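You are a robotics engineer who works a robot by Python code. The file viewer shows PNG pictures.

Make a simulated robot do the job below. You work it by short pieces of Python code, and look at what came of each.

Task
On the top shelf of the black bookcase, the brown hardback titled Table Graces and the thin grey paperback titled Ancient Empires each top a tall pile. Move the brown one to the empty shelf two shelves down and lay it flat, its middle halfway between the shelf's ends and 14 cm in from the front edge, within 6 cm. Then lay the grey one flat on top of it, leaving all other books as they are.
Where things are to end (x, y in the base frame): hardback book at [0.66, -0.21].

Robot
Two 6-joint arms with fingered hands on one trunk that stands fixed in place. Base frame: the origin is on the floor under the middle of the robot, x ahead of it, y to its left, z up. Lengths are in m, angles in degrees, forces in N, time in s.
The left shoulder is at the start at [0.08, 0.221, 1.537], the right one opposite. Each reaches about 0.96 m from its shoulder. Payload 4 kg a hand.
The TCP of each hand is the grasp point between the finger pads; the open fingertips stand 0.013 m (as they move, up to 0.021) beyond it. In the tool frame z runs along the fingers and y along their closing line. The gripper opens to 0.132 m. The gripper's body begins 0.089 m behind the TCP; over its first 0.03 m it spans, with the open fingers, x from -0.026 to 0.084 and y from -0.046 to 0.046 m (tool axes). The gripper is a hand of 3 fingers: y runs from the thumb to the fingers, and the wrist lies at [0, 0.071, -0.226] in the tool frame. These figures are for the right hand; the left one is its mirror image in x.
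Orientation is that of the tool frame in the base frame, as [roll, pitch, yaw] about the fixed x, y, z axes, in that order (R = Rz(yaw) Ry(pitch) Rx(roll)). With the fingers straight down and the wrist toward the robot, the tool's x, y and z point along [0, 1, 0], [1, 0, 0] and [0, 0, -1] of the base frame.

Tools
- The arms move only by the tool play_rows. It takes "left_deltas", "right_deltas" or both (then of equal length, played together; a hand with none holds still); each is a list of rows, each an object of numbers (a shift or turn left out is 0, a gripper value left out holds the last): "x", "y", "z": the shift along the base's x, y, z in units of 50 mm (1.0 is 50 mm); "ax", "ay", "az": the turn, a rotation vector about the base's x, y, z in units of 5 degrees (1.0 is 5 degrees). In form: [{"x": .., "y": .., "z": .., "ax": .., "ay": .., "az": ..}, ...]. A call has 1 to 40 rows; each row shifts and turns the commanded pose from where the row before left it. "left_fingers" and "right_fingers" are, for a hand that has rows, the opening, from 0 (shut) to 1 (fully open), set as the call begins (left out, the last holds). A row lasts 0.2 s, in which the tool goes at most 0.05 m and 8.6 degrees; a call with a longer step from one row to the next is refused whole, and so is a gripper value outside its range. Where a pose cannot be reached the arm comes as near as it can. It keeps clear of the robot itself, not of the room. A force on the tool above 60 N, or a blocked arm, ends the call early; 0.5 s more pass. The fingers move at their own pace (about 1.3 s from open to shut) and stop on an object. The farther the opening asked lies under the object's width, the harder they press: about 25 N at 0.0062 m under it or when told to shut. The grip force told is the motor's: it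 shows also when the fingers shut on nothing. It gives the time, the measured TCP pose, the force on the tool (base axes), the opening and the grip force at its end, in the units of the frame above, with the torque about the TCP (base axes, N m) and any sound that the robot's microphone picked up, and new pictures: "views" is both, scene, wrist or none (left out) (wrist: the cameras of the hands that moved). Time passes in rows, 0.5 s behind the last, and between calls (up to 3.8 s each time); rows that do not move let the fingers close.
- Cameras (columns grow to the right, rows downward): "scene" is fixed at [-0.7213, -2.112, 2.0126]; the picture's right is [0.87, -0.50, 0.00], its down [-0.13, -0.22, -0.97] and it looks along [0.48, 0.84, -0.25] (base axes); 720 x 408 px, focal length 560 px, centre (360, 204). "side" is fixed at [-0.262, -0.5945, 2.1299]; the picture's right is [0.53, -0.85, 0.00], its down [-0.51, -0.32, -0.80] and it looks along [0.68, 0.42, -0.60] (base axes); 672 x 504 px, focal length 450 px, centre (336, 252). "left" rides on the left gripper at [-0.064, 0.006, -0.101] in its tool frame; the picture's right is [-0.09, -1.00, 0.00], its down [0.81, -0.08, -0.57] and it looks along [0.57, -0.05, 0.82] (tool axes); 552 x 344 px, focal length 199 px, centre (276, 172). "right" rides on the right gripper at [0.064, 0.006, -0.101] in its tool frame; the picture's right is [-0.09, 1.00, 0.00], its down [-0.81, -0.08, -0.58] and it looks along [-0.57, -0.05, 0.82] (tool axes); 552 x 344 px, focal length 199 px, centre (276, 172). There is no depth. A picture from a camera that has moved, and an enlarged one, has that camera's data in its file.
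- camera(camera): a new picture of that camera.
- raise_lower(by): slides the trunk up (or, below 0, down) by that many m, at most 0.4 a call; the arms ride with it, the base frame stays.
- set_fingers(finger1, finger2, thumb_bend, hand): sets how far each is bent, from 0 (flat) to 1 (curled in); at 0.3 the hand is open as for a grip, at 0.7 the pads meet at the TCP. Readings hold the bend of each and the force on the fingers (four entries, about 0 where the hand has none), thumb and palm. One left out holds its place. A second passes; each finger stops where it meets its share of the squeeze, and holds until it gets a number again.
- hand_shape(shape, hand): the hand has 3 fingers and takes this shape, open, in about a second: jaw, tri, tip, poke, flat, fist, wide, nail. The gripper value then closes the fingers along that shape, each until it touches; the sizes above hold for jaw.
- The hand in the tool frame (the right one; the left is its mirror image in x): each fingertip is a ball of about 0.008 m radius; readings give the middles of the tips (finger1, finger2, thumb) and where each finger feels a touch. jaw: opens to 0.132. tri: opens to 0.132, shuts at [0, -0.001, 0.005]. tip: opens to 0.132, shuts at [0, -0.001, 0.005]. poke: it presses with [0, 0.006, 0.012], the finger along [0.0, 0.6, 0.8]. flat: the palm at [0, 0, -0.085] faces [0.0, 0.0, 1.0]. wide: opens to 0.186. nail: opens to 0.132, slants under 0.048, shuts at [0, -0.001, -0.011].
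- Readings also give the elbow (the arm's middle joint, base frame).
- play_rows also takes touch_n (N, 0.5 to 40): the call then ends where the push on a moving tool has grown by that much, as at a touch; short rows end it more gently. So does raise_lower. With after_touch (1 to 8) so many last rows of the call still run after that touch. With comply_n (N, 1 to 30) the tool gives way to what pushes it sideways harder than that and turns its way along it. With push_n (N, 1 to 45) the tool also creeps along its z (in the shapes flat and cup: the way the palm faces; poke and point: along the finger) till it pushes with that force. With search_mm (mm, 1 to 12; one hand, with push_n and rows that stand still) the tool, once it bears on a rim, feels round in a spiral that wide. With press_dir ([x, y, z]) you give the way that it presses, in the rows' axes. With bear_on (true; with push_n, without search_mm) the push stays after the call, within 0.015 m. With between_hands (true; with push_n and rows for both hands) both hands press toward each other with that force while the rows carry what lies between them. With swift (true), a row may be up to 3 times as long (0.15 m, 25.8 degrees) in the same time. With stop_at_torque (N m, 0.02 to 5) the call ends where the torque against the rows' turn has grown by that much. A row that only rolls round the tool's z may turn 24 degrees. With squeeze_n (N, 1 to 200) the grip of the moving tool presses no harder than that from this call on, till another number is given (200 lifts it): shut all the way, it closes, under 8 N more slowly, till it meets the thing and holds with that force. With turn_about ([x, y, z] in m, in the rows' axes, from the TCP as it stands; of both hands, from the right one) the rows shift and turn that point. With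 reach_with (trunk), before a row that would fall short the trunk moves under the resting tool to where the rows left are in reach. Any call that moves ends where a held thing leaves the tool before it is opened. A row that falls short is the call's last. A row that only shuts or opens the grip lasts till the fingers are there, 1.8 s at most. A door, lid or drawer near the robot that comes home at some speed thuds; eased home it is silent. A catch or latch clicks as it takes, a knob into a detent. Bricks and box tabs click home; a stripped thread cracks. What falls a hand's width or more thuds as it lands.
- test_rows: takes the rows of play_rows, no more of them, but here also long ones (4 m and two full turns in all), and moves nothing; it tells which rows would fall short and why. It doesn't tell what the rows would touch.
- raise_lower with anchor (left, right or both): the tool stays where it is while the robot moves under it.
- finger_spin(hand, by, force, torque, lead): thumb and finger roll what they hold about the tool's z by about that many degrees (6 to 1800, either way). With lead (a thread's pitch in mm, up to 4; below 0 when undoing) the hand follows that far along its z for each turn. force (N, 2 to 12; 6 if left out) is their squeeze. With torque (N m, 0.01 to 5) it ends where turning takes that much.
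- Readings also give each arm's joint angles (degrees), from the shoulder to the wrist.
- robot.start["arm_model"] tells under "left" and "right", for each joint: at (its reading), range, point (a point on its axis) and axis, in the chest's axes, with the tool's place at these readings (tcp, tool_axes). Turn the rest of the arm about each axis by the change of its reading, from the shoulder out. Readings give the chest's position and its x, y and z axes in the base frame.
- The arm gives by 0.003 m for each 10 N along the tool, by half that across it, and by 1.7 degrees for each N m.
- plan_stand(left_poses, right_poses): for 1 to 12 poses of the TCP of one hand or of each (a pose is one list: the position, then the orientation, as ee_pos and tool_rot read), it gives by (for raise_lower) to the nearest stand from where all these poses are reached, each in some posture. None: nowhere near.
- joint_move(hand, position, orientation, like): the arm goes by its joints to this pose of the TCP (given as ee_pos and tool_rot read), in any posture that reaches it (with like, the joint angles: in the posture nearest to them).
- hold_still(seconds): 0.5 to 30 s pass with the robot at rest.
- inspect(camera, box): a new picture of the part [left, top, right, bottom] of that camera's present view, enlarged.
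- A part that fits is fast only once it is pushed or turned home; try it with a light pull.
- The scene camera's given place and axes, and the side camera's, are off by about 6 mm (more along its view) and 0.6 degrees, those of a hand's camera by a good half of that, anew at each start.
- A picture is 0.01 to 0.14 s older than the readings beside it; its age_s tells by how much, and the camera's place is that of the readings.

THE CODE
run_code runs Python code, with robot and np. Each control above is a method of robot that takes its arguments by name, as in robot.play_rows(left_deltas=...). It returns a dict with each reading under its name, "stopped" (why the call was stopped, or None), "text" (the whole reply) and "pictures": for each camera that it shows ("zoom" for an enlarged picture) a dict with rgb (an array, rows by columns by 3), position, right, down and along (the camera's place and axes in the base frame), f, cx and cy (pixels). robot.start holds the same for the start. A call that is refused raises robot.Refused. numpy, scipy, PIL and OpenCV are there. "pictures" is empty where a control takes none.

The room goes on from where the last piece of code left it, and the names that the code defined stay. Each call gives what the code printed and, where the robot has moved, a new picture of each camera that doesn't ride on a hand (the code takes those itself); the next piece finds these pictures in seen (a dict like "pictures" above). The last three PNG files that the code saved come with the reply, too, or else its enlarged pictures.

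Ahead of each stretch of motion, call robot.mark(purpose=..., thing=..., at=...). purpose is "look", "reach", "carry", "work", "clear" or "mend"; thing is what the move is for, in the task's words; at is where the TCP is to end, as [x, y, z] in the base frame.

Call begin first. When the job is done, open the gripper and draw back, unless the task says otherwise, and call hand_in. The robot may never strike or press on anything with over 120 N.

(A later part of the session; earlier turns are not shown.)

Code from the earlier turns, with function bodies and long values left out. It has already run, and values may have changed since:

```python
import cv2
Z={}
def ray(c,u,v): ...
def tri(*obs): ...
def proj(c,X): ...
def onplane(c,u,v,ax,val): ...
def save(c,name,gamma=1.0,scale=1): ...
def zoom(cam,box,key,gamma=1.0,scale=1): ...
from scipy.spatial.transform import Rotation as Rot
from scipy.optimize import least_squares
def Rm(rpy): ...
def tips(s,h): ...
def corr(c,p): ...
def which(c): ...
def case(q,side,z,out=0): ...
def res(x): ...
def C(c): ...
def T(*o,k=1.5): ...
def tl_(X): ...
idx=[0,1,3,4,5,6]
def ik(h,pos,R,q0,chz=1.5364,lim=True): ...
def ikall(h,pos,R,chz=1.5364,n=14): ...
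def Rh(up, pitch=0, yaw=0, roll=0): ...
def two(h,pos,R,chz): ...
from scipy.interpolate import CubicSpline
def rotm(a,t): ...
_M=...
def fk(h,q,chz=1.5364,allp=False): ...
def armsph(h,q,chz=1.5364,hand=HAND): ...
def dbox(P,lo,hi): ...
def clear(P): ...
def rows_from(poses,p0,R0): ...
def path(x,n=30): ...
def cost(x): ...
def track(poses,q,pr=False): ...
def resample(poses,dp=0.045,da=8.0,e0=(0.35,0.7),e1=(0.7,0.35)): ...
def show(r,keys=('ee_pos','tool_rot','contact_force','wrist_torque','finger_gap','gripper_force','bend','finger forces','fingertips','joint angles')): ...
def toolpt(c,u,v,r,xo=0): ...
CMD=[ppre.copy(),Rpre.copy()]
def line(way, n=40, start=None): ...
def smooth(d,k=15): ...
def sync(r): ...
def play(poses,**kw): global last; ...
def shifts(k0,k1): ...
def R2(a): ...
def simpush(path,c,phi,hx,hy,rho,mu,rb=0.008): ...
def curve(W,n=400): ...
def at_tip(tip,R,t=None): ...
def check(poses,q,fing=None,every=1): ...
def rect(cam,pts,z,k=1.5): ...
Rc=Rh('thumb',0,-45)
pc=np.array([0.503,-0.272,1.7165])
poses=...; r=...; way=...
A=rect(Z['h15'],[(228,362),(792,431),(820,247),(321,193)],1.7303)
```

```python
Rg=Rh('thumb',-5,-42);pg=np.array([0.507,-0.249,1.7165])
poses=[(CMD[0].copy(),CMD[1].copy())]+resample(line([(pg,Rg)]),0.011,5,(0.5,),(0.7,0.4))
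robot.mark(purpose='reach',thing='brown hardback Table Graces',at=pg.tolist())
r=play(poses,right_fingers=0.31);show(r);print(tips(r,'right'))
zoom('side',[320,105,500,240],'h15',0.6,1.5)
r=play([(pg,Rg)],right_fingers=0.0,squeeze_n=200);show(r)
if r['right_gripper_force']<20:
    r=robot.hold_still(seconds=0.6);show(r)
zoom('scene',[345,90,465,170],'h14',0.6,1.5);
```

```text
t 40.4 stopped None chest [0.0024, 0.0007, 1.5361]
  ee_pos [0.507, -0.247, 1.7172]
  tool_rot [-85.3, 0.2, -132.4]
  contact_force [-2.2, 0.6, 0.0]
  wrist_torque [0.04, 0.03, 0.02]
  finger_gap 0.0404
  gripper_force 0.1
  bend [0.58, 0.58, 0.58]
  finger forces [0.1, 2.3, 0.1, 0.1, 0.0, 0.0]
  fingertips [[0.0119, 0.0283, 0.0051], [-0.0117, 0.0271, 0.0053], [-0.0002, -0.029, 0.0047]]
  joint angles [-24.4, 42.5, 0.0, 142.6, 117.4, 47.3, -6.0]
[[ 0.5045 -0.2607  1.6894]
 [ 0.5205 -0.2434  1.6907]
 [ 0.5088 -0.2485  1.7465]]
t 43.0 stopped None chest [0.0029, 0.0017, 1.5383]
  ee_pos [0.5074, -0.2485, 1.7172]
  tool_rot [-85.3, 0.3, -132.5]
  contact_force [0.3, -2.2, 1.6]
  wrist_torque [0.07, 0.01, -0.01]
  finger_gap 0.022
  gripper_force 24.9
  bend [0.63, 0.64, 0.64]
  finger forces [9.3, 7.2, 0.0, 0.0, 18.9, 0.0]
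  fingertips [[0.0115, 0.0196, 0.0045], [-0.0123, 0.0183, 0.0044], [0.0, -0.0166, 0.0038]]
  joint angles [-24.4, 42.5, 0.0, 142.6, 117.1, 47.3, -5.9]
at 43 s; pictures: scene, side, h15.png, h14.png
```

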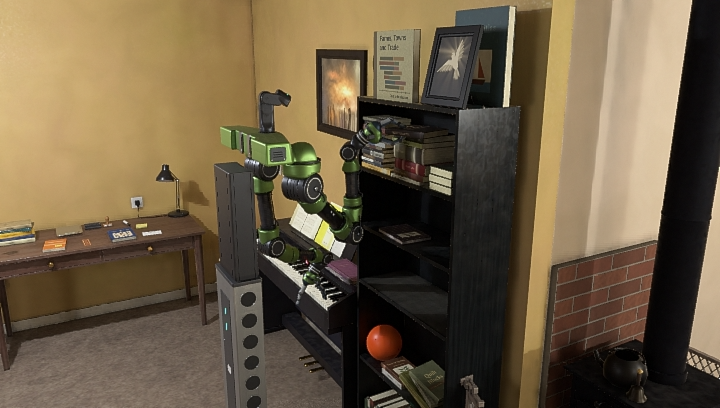

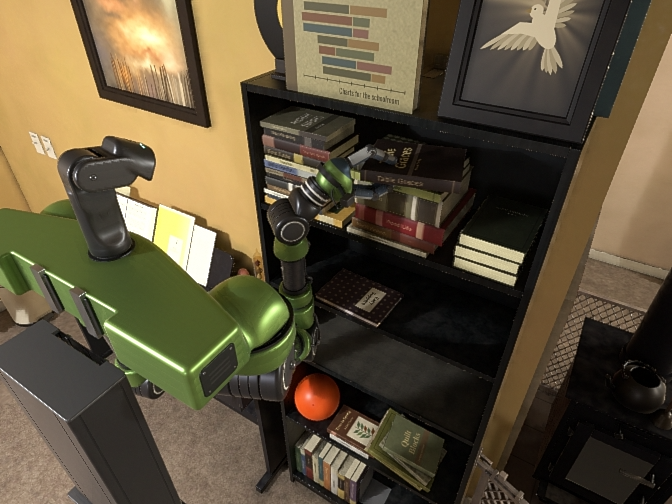

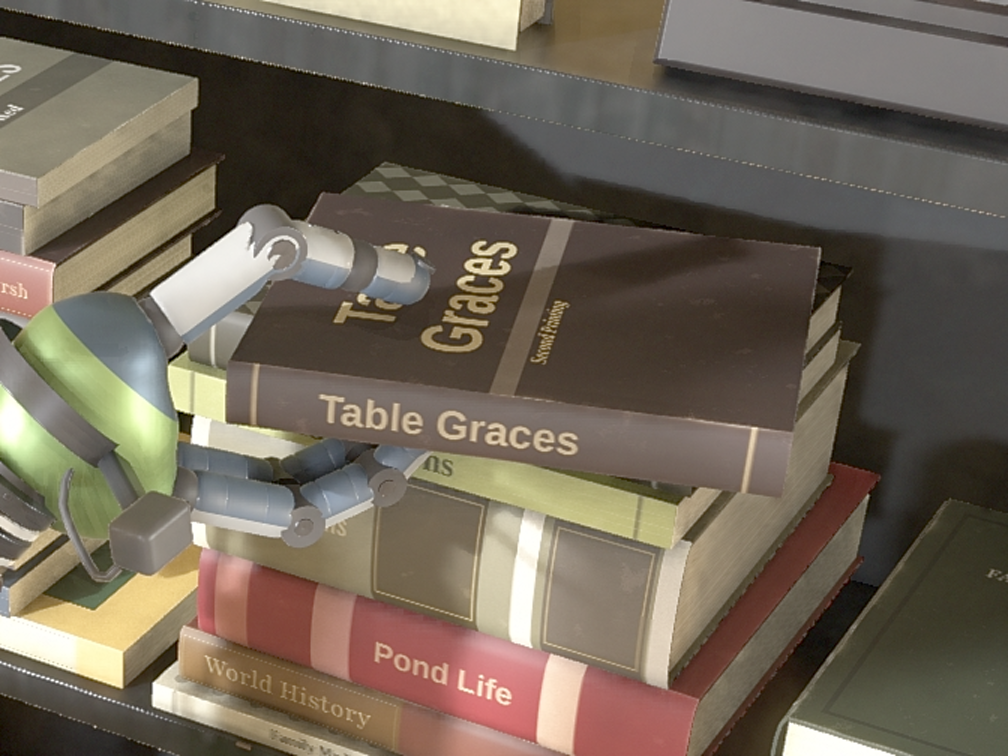

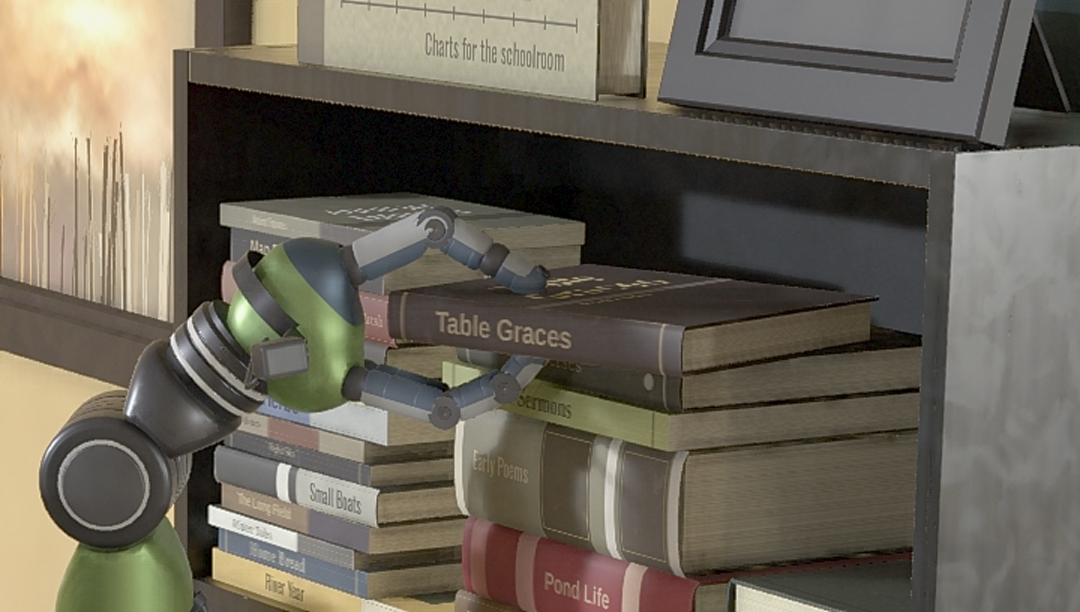

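```python
robot.mark(purpose='carry',thing='brown hardback Table Graces',at=[0.49,-0.23,0.965])
pl=np.array([0.497,-0.241,1.733])
r=play(resample(line([(pl,Rh('thumb',-6,-43))]),0.006,3,(0.5,),(0.6,)),views='wrist');show(r)
Z['r8']=r['pictures']['right'];save(Z['r8'],'r8.png',0.7,2)
zoom('scene',[345,90,465,170],'h14',0.6,1.5);zoom('side',[320,105,500,240],'h15',0.6,1.5);
```

```text
t 44.6 stopped None chest [0.0033, 0.0001, 1.5374]
  ee_pos [0.4975, -0.2404, 1.7348]
  tool_rot [-84.5, 0.4, -133.4]
  contact_force [-0.5, 0.2, -3.9]
  wrist_torque [0.16, 0.24, -0.01]
  finger_gap 0.0219
  gripper_force 25.1
  bend [0.64, 0.63, 0.64]
  finger forces [14.4, 13.6, 0.0, 0.0, 23.2, 0.0]
  fingertips [[0.0115, 0.0196, 0.0045], [-0.012, 0.0196, 0.0047], [0.0001, -0.0164, 0.003]]
  joint angles [-26.8, 45.2, 0.0, 142.1, 115.9, 47.2, -8.7]
at 45 s; pictures: scene, side, r8.png, h14.png, h15.png
```

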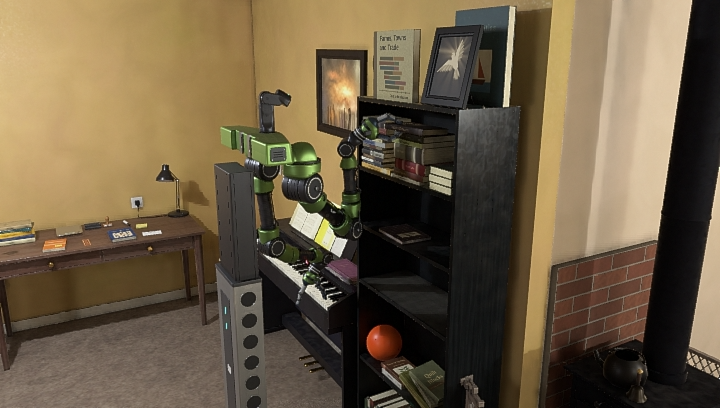

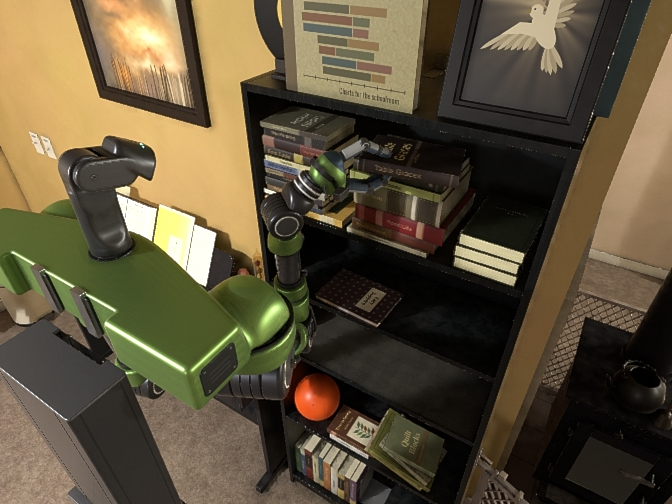

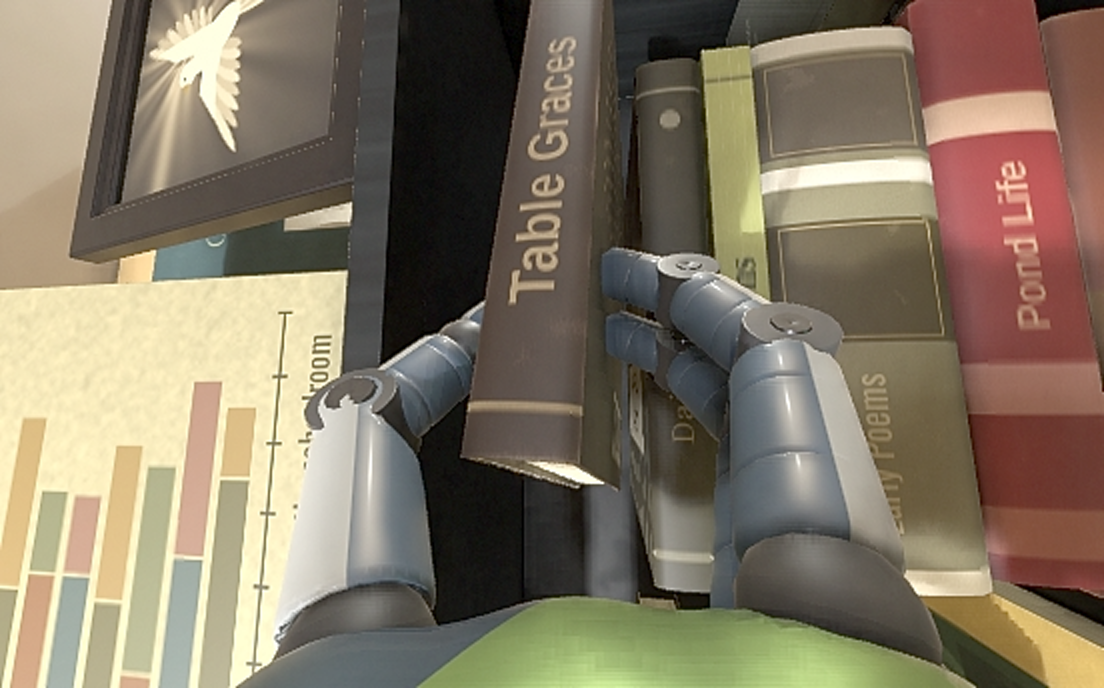

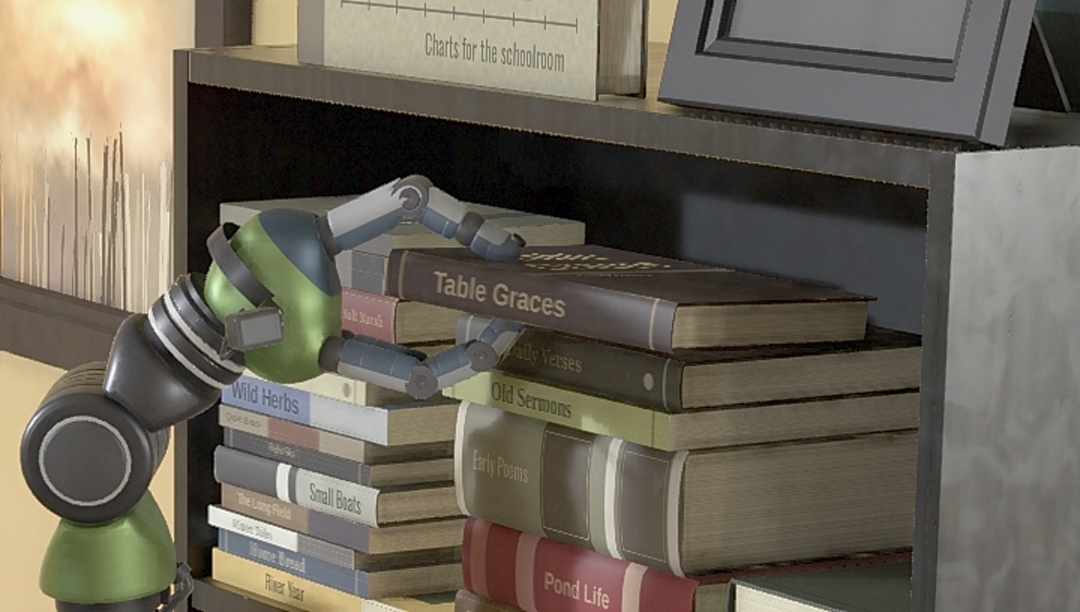

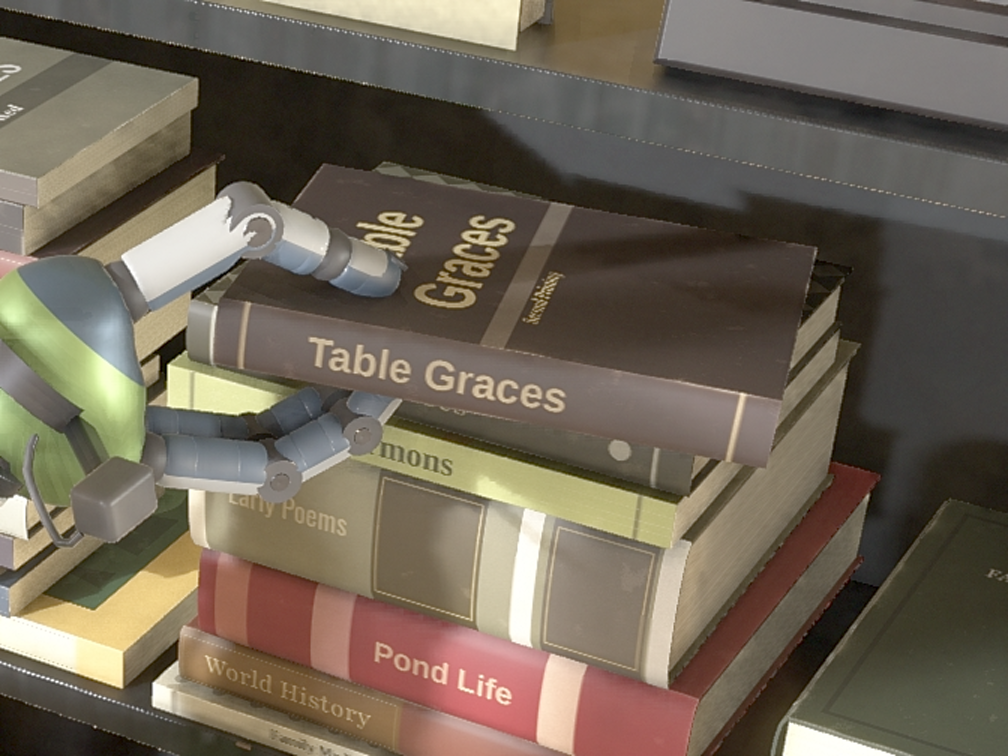

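```python
def bookpose(obs,hx,hy,x0):
    # obs: list of (cam,corner(sx,sy,sz),u,v) ; returns centre,R
    def f(x):
        R=Rot.from_rotvec(x[3:]).as_matrix();return np.concatenate([(proj(c,x[:3]+R@np.array(k))-[u,v])/c['f']*1000 for c,k,u,v in obs])
    o=least_squares(f,x0);return o.x[:3],Rot.from_rotvec(o.x[3:]).as_matrix(),np.abs(o.fun).max()
print(T((Z['h15'],222,299),(Z['h14'],390,249)),T((Z['h15'],779,401),(Z['h14'],677,304)),T((Z['h15'],817,247),(Z['h14'],876,298)))
r=play(resample(line([([0.483,-0.228,1.734],Rh('thumb',-14,-46))]),0.006,2.5,(0.5,),(0.6,))+[(np.array([0.483,-0.228,1.734]),Rh('thumb',-14,-46))]*0,views='wrist');show(r)
Z['r9']=r['pictures']['right'];save(Z['r9'],'r9.png',0.7,2)
zoom('scene',[345,90,465,170],'h14',0.6,1.5);zoom('side',[320,105,500,240],'h15',0.6,1.5);
```

```text
(array([ 0.458 , -0.2013,  1.7518]), [0.0004, 0.0004]) (array([ 0.5078, -0.3876,  1.7409]), [0.0, 0.0]) (array([ 0.6585, -0.3513,  1.7305]), [0.0003, 0.0003])
t 46.2 stopped None chest [0.0033, 0.0002, 1.5374]
  ee_pos [0.4834, -0.2277, 1.7348]
  tool_rot [-76.3, 0.3, -136.0]
  contact_force [-0.1, 0.0, -5.4]
  wrist_torque [0.23, 0.27, -0.02]
  finger_gap 0.0218
  gripper_force 25.1
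  bend [0.64, 0.63, 0.64]
  finger forces [14.9, 14.1, 0.0, 0.0, 23.5, 0.1]
  fingertips [[0.0115, 0.0196, 0.0045], [-0.012, 0.0196, 0.0047], [0.0006, -0.0168, 0.0036]]
  joint angles [-28.1, 39.3, 0.0, 142.4, 107.4, 36.7, -2.0]
at 46 s; pictures: scene, side, r9.png, h14.png, h15.png
```

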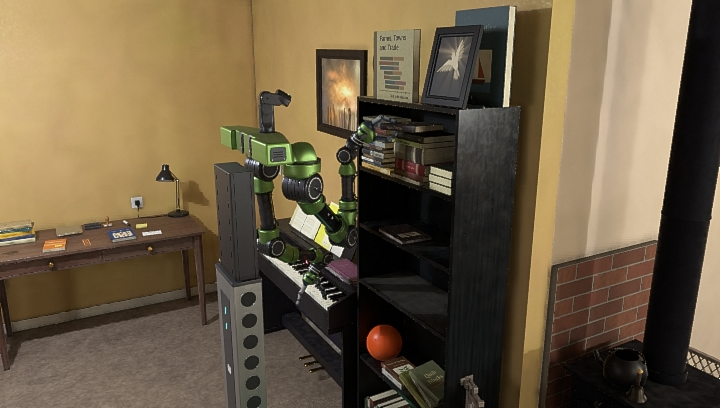

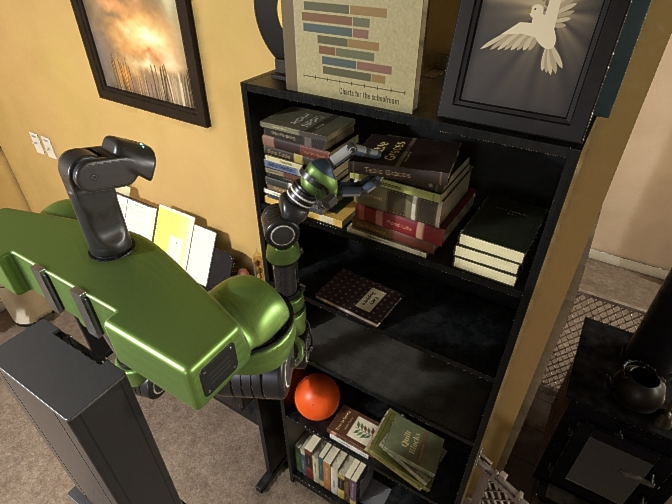

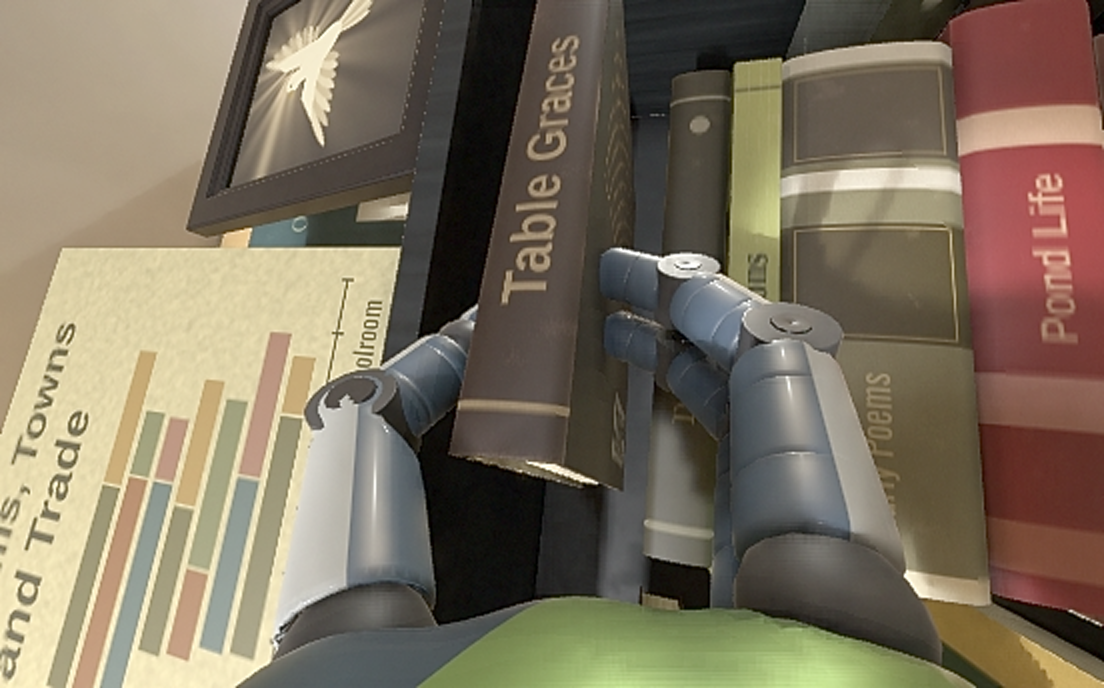

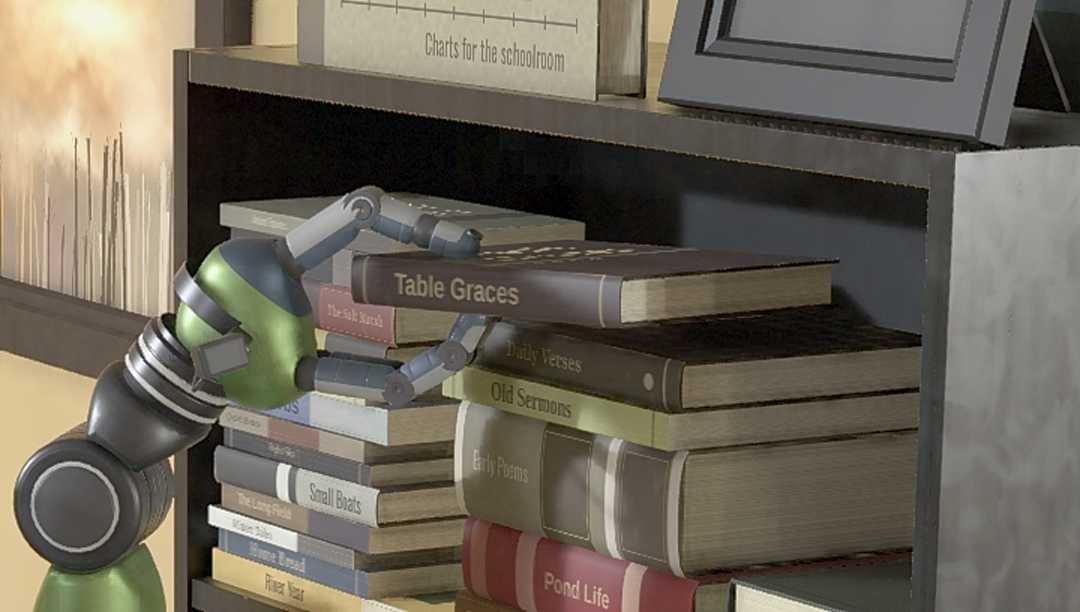

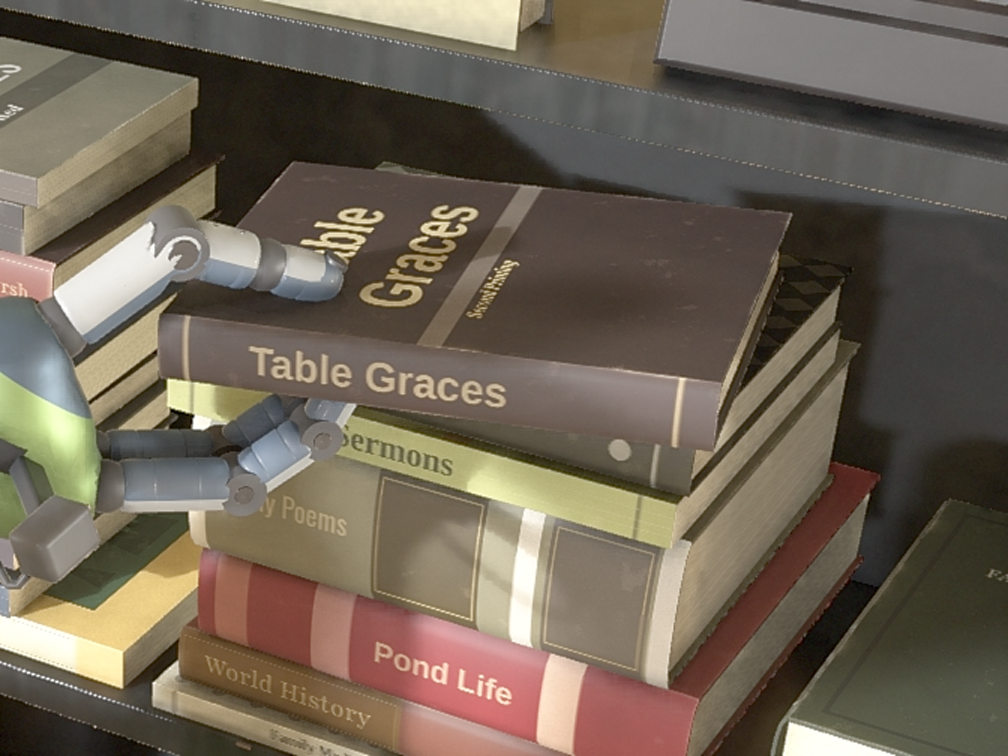

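```python
c3=[T((Z['h15'],161,313),(Z['h14'],354,256))[0],T((Z['h15'],722,384),(Z['h14'],623,277))[0],T((Z['h15'],793,213),(Z['h14'],838,259))[0]];print(c3)
pT,RT=np.array(r['right_ee_pos']),Rm(r['right_tool_rot'])
c3=np.array(c3);c4=np.vstack([c3,c3[0]+c3[2]-c3[1]]);BK=(np.vstack([c4,c4-[0,0,0.0235]])-pT)@RT;print(BK,BK.mean(0))
def hshift(a,b,boxes):
    a=a['rgb'].astype(np.float32).mean(2);b=b['rgb'].astype(np.float32).mean(2)
    for n,(x0,y0,x1,y1) in boxes.items():
        print(n,np.round(cv2.phaseCorrelate(a[y0:y1,x0:x1].copy(),b[y0:y1,x0:x1].copy(),cv2.createHanningWindow((x1-x0,y1-y0),cv2.CV_32F))[0],2))
z0=robot.inspect(camera='right',box=[190,120,350,260])['pictures']['zoom']
r=robot.hold_still(seconds=1.5);show(r,('contact_force','wrist_torque','finger forces','finger_gap'))
z1=robot.inspect(camera='right',box=[190,120,350,260])['pictures']['zoom']
print(z0['rgb'].shape,z0['f'])
save({'rgb':np.vstack([z0['rgb'],z1['rgb']])},'cmp.png',0.7,1.4)
hshift(z0,z1,dict(stripe=(175,160,265,240),text=(190,0,280,90)))
```

```text
[array([ 0.4469, -0.1833,  1.7467]), array([ 0.4844, -0.3743,  1.7539]), array([ 0.6373, -0.3458,  1.7509])]
[[-0.0046 -0.0251 -0.0529]
 [ 0.101   0.0061  0.1078]
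 [-0.0288  0.0299  0.1902]
 [-0.1344 -0.0012  0.0296]
 [-0.0045 -0.0023 -0.0584]
 [ 0.1011  0.0289  0.1022]
 [-0.0286  0.0528  0.1846]
 [-0.1343  0.0216  0.024 ]] [-0.0166  0.0138  0.0659]
t 47.7 stopped None chest [0.0033, 0.0001, 1.5374]
  contact_force [-0.6, 0.1, -4.9]
  wrist_torque [0.2, 0.32, -0.04]
  finger forces [14.9, 14.3, 0.0, 0.1, 23.6, 0.0]
  finger_gap 0.0218
(344, 552, 3) 488.2
stripe [ 0.08 -0.27]
text [-0.06 -0.08]
at 48 s; pictures: scene, side, cmp.png
```

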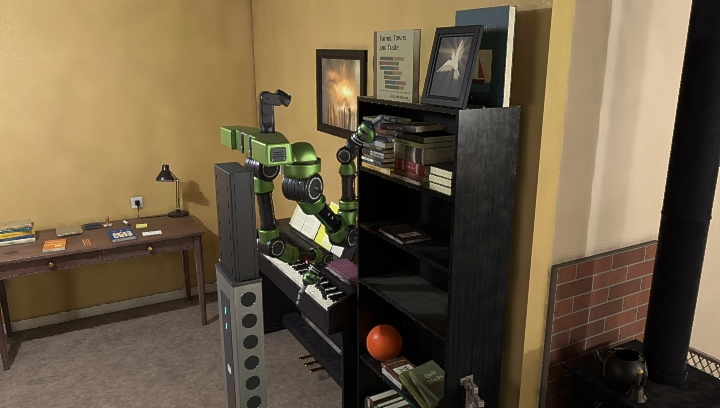

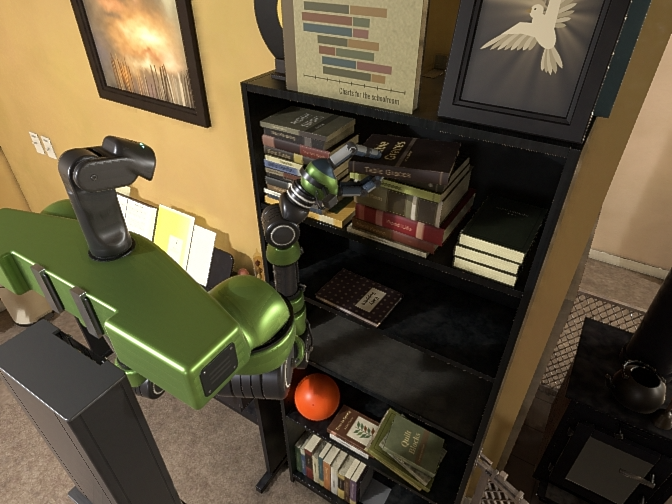

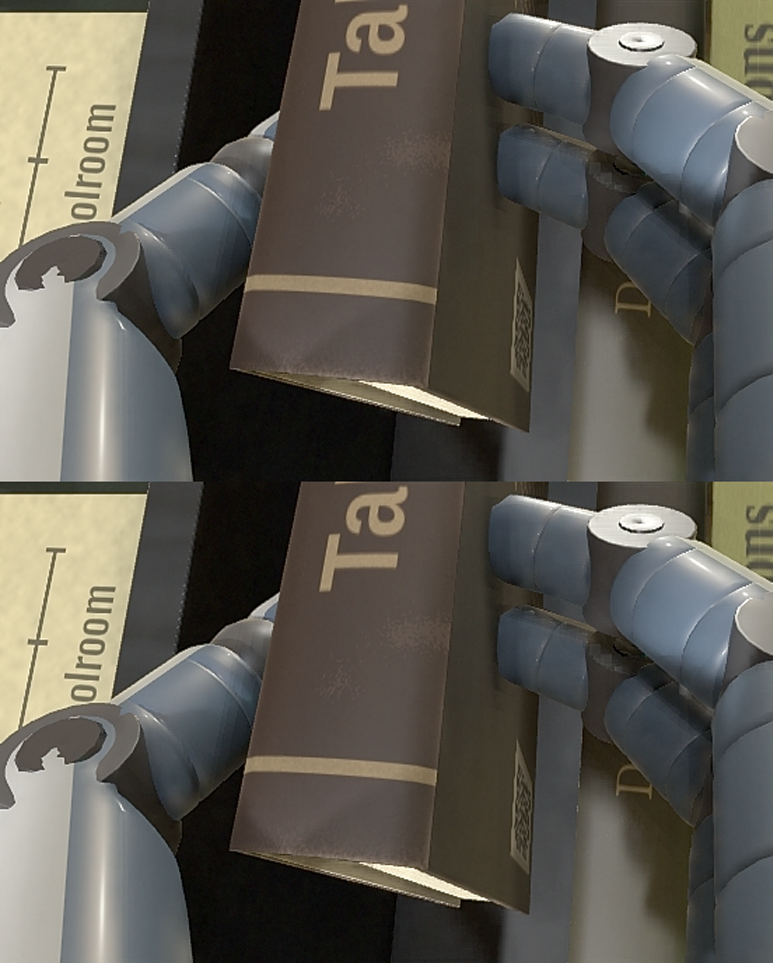

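```python
def bookpts(B):
    top=B[:4];bot=B[4:];pts=[]
    for F in (top,bot):
        for i in range(4):
            for t in (0,0.33,0.67):pts.append(F[i]*(1-t)+F[(i+1)%4]*t)
    return np.c_[np.array(pts),np.zeros(len(pts))]
OB=[([0.521,-0.575,1.218],[0.82,0.152,1.52]),([0.521,-0.575,0],[0.82,0.152,0.952]),([0.521,-0.575,0],[0.82,-0.553,1.83]),([0.521,0.132,0],[0.82,0.152,1.83]),([0.521,-0.575,1.811],[0.82,0.152,2.3]),([0.8,-0.575,0],[0.82,0.152,1.83]),
    ([0.53,-0.37,1.5],[0.72,-0.137,1.706]),([0.521,-0.553,1.5],[0.76,-0.38,1.60])]
OB_AE=([0.53,-0.085,1.5],[0.70,0.125,1.742])
HG=np.array([[0,0,-0.112,0.046],[0,0.025,-0.172,0.04],[0.064,0.006,-0.104,0.022],[0,-0.018,0.005,0.01],[0,-0.048,-0.04,0.013],[0.012,0.02,0.005,0.011],[-0.012,0.02,0.005,0.011],[0.012,0.044,-0.04,0.013],[-0.012,0.044,-0.04,0.013],[-0.012,0.034,-0.007,0.011]])
def obs_d(P,obs):return np.min([dbox(P,*b) for b in obs],axis=0)
def ikfast(pos,R,q,chz=1.537):
    q=np.array(q,float);m=_M['right']
    for it in range(12):
        Rr_=np.eye(3);t=np.zeros(3);ax=[];pt=[]
        for i in idx:
            p=m['p'][i];ax.append(Rr_@m['a'][i]);pt.append(Rr_@p+t)
            Ri=rotm(m['a'][i],np.radians(q[i]-m['at'][i]));t=t+Rr_@(p-Ri@p);Rr_=Rr_@Ri
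        Rt=Rr_@m['ta'];pl_=Rr_@m['tcp']+t+Rt@np.array([0.0012,0.0008,-0.0002])
        E=R@Rt.T;e=np.r_[pos-(pl_+[0.0023,0,chz]),0.15*np.array([E[2,1]-E[1,2],E[0,2]-E[2,0],E[1,0]-E[0,1]])]
        if np.abs(e).max()<1e-7:break
        ax=np.array(ax);J=np.vstack([np.cross(ax,pl_-np.array(pt)).T,0.3*ax.T])
        dq=np.degrees(np.linalg.solve(J.T@J+1e-6*np.eye(6),J.T@e));q[idx]+=dq*min(1,20/np.abs(dq).max())
    return q,np.abs(e).max()
def plan_carry(s0,s1,mids,q0,B,obs,pitch_ref,n=36,m_end=0.012,hand=HG,wp=0.25):
    BP=bookpts(B) if B is not None else None
    def states(x,n):
        W=np.vstack([s0,x.reshape(-1,5)*[0.01,0.01,0.01,1,1],s1]);return CubicSpline(np.linspace(0,1,len(W)),W,bc_type='natural')(np.linspace(0,1,n))
    def ev(s,q):
        R=Rh('thumb',s[3],s[4]);q,e=ikfast(s[:3],R,q);P=armsph('right',q,1.537,hand)
        Bp=np.c_[s[:3]+BP[:,:3]@R.T,BP[:,3]] if BP is not None else P[-1:]
        c=clear(np.vstack([P[2:],Bp]))
        return q,e,obs_d(P[:8],obs).min(),obs_d(P[8:],obs).min(),obs_d(Bp,obs).min(),min(c['body'].min(),c['left'].min(),c['piano'].min())
    def cost(x):
        St=states(x,n);q=q0;r=[];Q=[]
        for i,s in enumerate(St):
            q,e,da,dh,db,do=ev(s,q);Q.append(q);m=min(0.03,m_end+0.003*min(i,n-1-i))
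            r+=[e*200,100*max(0.035-da,0),150*max(m-dh,0),150*max(m-db,0),100*max(0.05-do,0),max(q[3]-143,0)/2,max(25-q[3],0)/2,max(abs(q[5])-108,0)/2,max(abs(q[4])-156,0)/2,max(abs(q[6])-164,0)/2,max(12-q[5],0)/3,wp*(s[3]-pitch_ref)/4]
        D=np.diff(St,axis=0)*[20,20,20,0.12,0.12]
        return np.r_[r,D.ravel(),2*np.diff(D,axis=0).ravel(),np.diff(np.array(Q),axis=0).ravel()/25]
    o=least_squares(cost,(np.array(mids,float)/[0.01,0.01,0.01,1,1]).ravel(),diff_step=1e-4,max_nfev=25)
    q=q0
    for i,s in enumerate(states(o.x,61)):
        q,e,da,dh,db,do=ev(s,q)
        if i%3==0:print(s.round(3),q.round(0),'arm %.3f hand %.3f book %.3f other %.3f e %.4f'%(da,dh,db,do,e))
    return [(s[:3],Rh('thumb',s[3],s[4])) for s in states(o.x,300)]
import time;t0=time.time()
s0=np.r_[CMD[0],-14,-46];s1=np.array([0.490,-0.215,1.012,-5,-27])
mids=[[0.40,-0.16,1.735,-14,-58],[0.345,-0.12,1.68,-14,-62],[0.34,-0.13,1.5,-14,-58],[0.33,-0.18,1.32,-14,-45],[0.34,-0.21,1.17,-14,-35],[0.41,-0.215,1.06,-11,-28]]
dense=plan_carry(s0,s1,mids,np.array(r['right_joint angles']),BK,OB+[OB_AE],-14);print(time.time()-t0)
```

```text
[  0.483  -0.228   1.734 -14.    -46.   ] [-28.  39.   0. 142. 107.  36.  -1.] arm 0.124 hand 0.022 book 0.013 other 0.169 e 0.0000
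[  0.44   -0.201   1.741 -14.457 -49.964] [-37.  40.   0. 143.  97.  36.  -5.] arm 0.148 hand 0.066 book 0.021 other 0.135 e 0.0000
[  0.403  -0.177   1.742 -14.773 -53.392] [-45.  40.   0. 143.  85.  35.  -5.] arm 0.177 hand 0.102 book 0.025 other 0.111 e 0.0000
[  0.377  -0.158   1.728 -14.804 -55.749] [-51.  37.   0. 143.  73.  35.  -0.] arm 0.206 hand 0.127 book 0.027 other 0.103 e 0.0000
[  0.365  -0.148   1.697 -14.503 -56.743] [-54.  31.   0. 143.  62.  38.   9.] arm 0.215 hand 0.139 book 0.036 other 0.110 e 0.0000
[  0.362  -0.144   1.653 -14.067 -56.724] [-55.  23.   0. 143.  54.  43.  19.] arm 0.214 hand 0.142 book 0.039 other 0.123 e 0.0000
[  0.361  -0.144   1.604 -13.731 -56.141] [-55.  14.   0. 142.  47.  49.  29.] arm 0.216 hand 0.142 book 0.038 other 0.126 e 0.0000
[  0.359  -0.145   1.554 -13.621 -55.306] [-56.   6.   0. 141.  42.  56.  38.] arm 0.221 hand 0.137 book 0.038 other 0.105 e 0.0000
[  0.355  -0.149   1.504 -13.674 -54.281] [-56.  -3.   0. 139.  38.  64.  46.] arm 0.228 hand 0.139 book 0.030 other 0.100 e 0.0000
[  0.351  -0.154   1.452 -13.803 -53.103] [-57. -10.   0. 135.  36.  72.  53.] arm 0.235 hand 0.143 book 0.032 other 0.110 e 0.0000
[  0.347  -0.159   1.399 -13.919 -51.808] [-57. -15.   0. 130.  35.  80.  60.] arm 0.243 hand 0.147 book 0.033 other 0.121 e 0.0000
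[  0.343  -0.166   1.346 -13.925 -50.424] [-58. -19.   0. 125.  34.  88.  67.] arm 0.251 hand 0.152 book 0.034 other 0.120 e 0.0000
[  0.338  -0.173   1.293 -13.737 -48.976] [-58. -22.   0. 118.  35.  95.  73.] arm 0.263 hand 0.156 book 0.035 other 0.123 e 0.0000
[  0.335  -0.181   1.242 -13.457 -47.359] [-58. -24.   0. 110.  36. 102.  79.] arm 0.281 hand 0.159 book 0.034 other 0.126 e 0.0000
[  0.339  -0.188   1.196 -13.344 -45.362] [-57. -24.   0. 102.  37. 106.  87.] arm 0.292 hand 0.161 book 0.028 other 0.127 e 0.0000
[  0.353  -0.193   1.158 -13.6   -42.801] [-53. -22.   0.  95.  38. 107.  96.] arm 0.272 hand 0.161 book 0.045 other 0.126 e 0.0000
[  0.376  -0.198   1.126 -13.835 -39.772] [-47. -20.   0.  87.  38. 107. 106.] arm 0.249 hand 0.152 book 0.075 other 0.124 e 0.0000
[  0.404  -0.202   1.098 -13.324 -36.531] [-41. -17.   0.  80.  37. 105. 116.] arm 0.226 hand 0.144 book 0.104 other 0.113 e 0.0000
[  0.433  -0.206   1.07  -11.471 -33.305] [-36. -14.   0.  73.  37. 102. 125.] arm 0.206 hand 0.105 book 0.101 other 0.103 e 0.0000
[  0.461  -0.21    1.041  -8.512 -30.138] [-31. -11.   0.  66.  36.  99. 133.] arm 0.188 hand 0.066 book 0.064 other 0.098 e 0.0000
[  0.49   -0.215   1.012  -5.    -27.   ] [-26.  -7.   0.  60.  35.  95. 140.] arm 0.170 hand 0.028 book 0.024 other 0.100 e 0.0000
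58.80170464515686
at 48 s; pictures: none, as the robot has not moved
```

```python
poses=resample(dense,0.033,5,(0.1,0.25,0.4,0.5,0.6,0.65,0.7,0.75,0.8,0.9),(0.9,0.8,0.65,0.5,0.35,0.2,0.1));print(len(poses))
if len(poses)>40: poses=resample(dense,0.036,5,(0.1,0.25,0.4,0.5,0.6,0.65,0.7,0.75,0.8,0.9),(0.9,0.8,0.65,0.5,0.35,0.2,0.1));print(len(poses))
t=robot.test_rows(right_deltas=rows_from(poses,*CMD))['text'];print(t)
if t.startswith('every row'):
    robot.mark(purpose='carry',thing='brown hardback Table Graces',at=[0.493,-0.215,0.965])
    r=play(poses,views='wrist');show(r)
    Z['r10']=r['pictures']['right'];save(Z['r10'],'r10.png',0.7,2)
    zoom('scene',[330,255,460,345],'h16',0.5,1.5);zoom('side',[290,300,490,450],'h17',0.5,1.5);
```

```text
36
every row is in reach
right fingertips at the last pose, as now bent (base frame): [[0.491, -0.228, 0.995], [0.502, -0.207, 0.994], [0.493, -0.216, 1.031]]
t 55.7 stopped None chest [0.0026, -0.0006, 1.5362]
  ee_pos [0.4902, -0.2154, 1.0134]
  tool_rot [-85.4, 0.1, -117.1]
  contact_force [0.2, -0.7, -4.8]
  wrist_torque [0.12, 0.34, -0.01]
  finger_gap 0.0219
  gripper_force 25.3
  bend [0.64, 0.63, 0.65]
  finger forces [15.5, 13.4, 0.0, 0.0, 23.6, 0.1]
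  fingertips [[0.0125, 0.0183, 0.0038], [-0.0124, 0.0202, 0.0044], [0.0002, -0.0179, 0.0045]]
  joint angles [-26.3, -7.8, 0.0, 61.1, 35.0, 94.8, 139.9]
at 56 s; pictures: scene, side, r10.png, h16.png, h17.png
```

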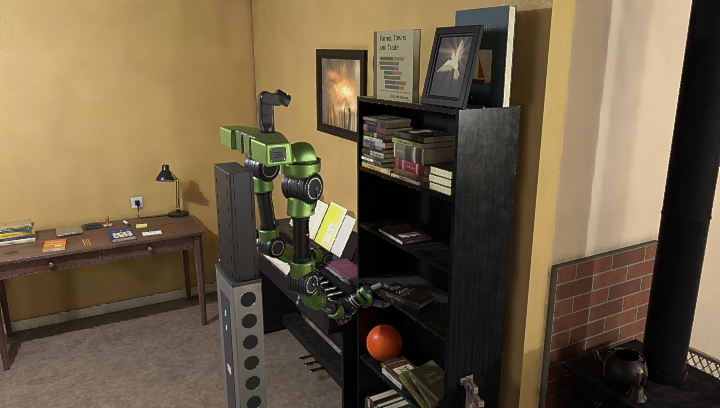

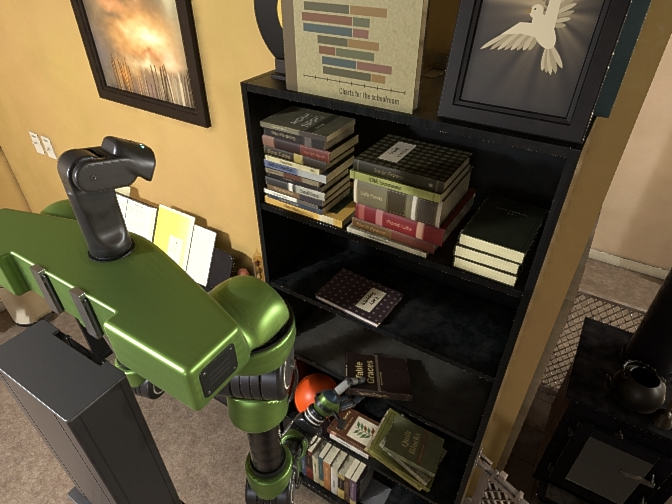

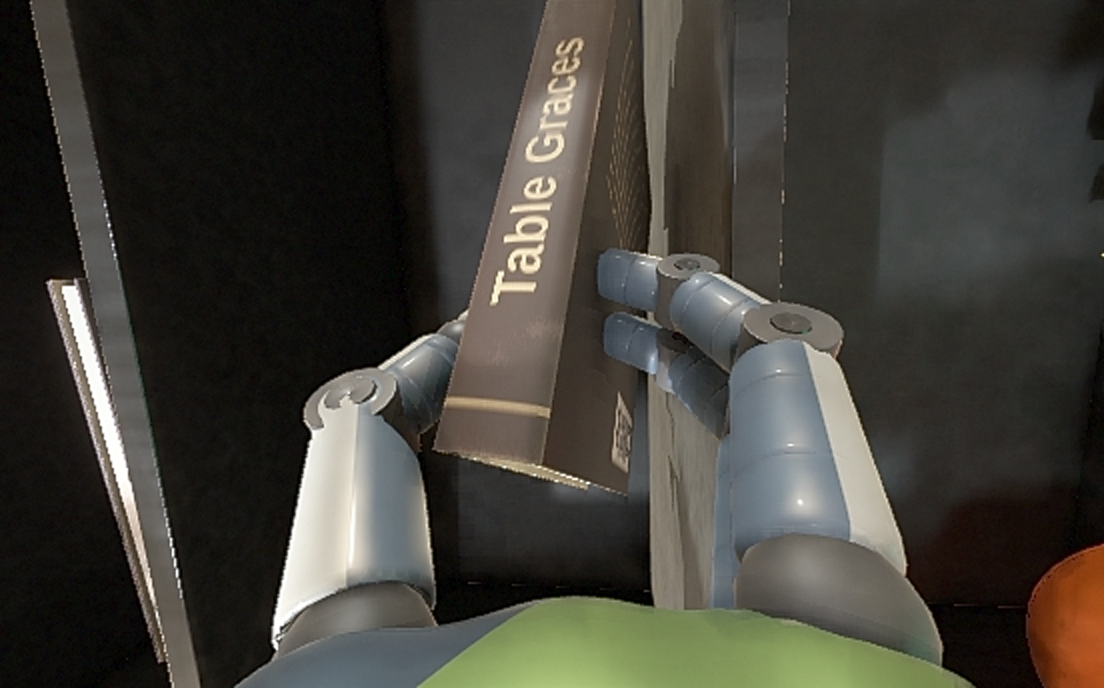

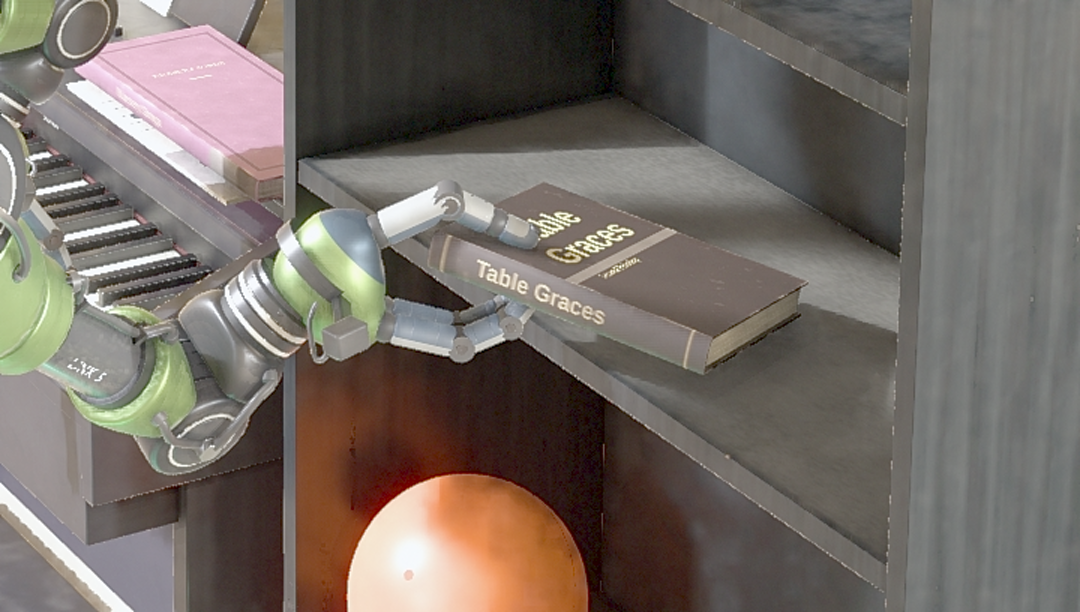

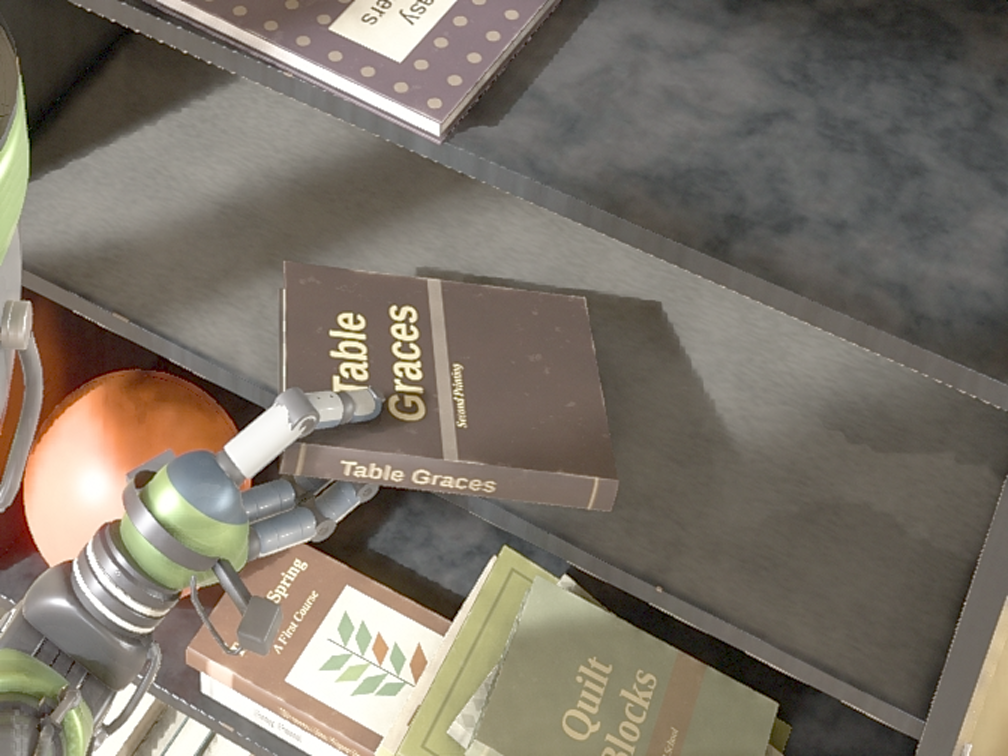

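```python
h16,h17=Z['h16'],Z['h17']
cs_=[T((h17,281,445),(h16,436,234)),T((h17,617,480),(h16,713,338)),T((h17,586,297),(h16,808,282)),T((h17,284,261),(h16,546,182))]
for c in cs_:print(c)
print(np.mean([c[0] for c in cs_],0))
for t in tips(r,'right'):print(t,proj(C(h16),t)*1.5,proj(C(h17),t)*1.5)
def plane_of(c,a,b):
    p,d1=ray(c,*a);_,d2=ray(c,*b);n=np.cross(d1,d2);n/=np.linalg.norm(n);return n,n@p
pl1=plane_of(C(h17),(24/1.5,270/1.5),(925/1.5,722/1.5));pl2=plane_of(C(h16),(299/1.5,160/1.5),(886/1.5,567/1.5));pl3=plane_of(Z['r10'],(732/2,0),(735/2,250/2))
for a,b in [(pl1,pl2),(pl1,pl3),(pl2,pl3)]:
    print([np.linalg.solve(np.array([a[0],b[0],[0,1,0]]),[a[1],b[1],y]).round(4) for y in (-0.2,-0.3)])
```

```text
(array([ 0.446 , -0.1874,  1.0324]), [0.001, 0.001])
(array([ 0.5422, -0.3569,  1.0084]), [0.0003, 0.0003])
(array([ 0.6733, -0.2789,  0.9863]), [0.0006, 0.0006])
(array([ 0.5791, -0.1103,  1.0124]), [0.0005, 0.0005])
[ 0.5601 -0.2334  1.0099]
[ 0.4892 -0.2289  0.9954] [526.412  298.6076] [379.053 461.228]
[ 0.5012 -0.2071  0.9936] [523.9521 284.7812] [356.6519 432.5269]
[ 0.4928 -0.217   1.0316] [522.0091 237.9449] [366.4941 409.6946]
[array([ 0.5281, -0.2   ,  0.9493]), array([ 0.5282, -0.3   ,  0.9492])]
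[array([ 0.5297, -0.2   ,  0.9468]), array([ 0.5275, -0.3   ,  0.9503])]
[array([ 0.5317, -0.2   ,  0.9461]), array([ 0.5266, -0.3   ,  0.9506])]
at 56 s; pictures: none, as the robot has not moved
```

```python
Rl=Rh('thumb',-1,-29);pl=np.array([0.498,-0.212,0.9635])
poses=resample(line([(pl,Rl)]),0.009,3,(0.5,),(0.7,0.5,0.3))
check(poses,r['right_joint angles'],None,3)
r=play(poses,views='wrist');show(r);print(tips(r,'right'))
Z['r11']=r['pictures']['right'];save(Z['r11'],'r11.png',0.7,2)
zoom('scene',[330,255,460,345],'h16',0.5,1.5);zoom('side',[290,300,490,450],'h17',0.5,1.5);
```

```text
[ 0.491 -0.215  1.008] [-26.  -7.   0.  59.  35.  96. 140.] arm-case 0.167 body 0.101 left 0.317 
[ 0.495 -0.213  0.984] [-27.  -3.   0.  51.  38.  98. 142.] arm-case 0.163 body 0.109 left 0.307 
[ 0.498 -0.212  0.966] [-28.   0.   0.  44.  40. 100. 143.] arm-case 0.161 body 0.118 left 0.296 
[ 0.498 -0.212  0.964] [-28.   1.   0.  43.  40. 101. 144.] arm-case 0.160 body 0.119 left 0.295 
t 57.8 stopped None chest [0.0017, 0.0005, 1.5372]
  ee_pos [0.4993, -0.2103, 0.9664]
  tool_rot [-89.0, 0.6, -119.1]
  contact_force [-0.3, 0.0, -1.0]
  wrist_torque [0.0, -0.18, 0.01]
  finger_gap 0.0223
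  gripper_force 24.7
  bend [0.63, 0.62, 0.64]
  finger forces [13.7, 10.5, 0.0, 0.1, 23.3, 0.0]
  fingertips [[0.0113, 0.0202, 0.0054], [-0.0123, 0.021, 0.0055], [0.0, -0.015, 0.0012]]
  joint angles [-28.4, 0.0, 0.0, 44.8, 40.6, 100.7, 143.4]
[[ 0.4989 -0.2228  0.9462]
 [ 0.5105 -0.2022  0.9456]
 [ 0.5    -0.2109  0.9814]]
at 58 s; pictures: scene, side, r11.png, h16.png, h17.png
```

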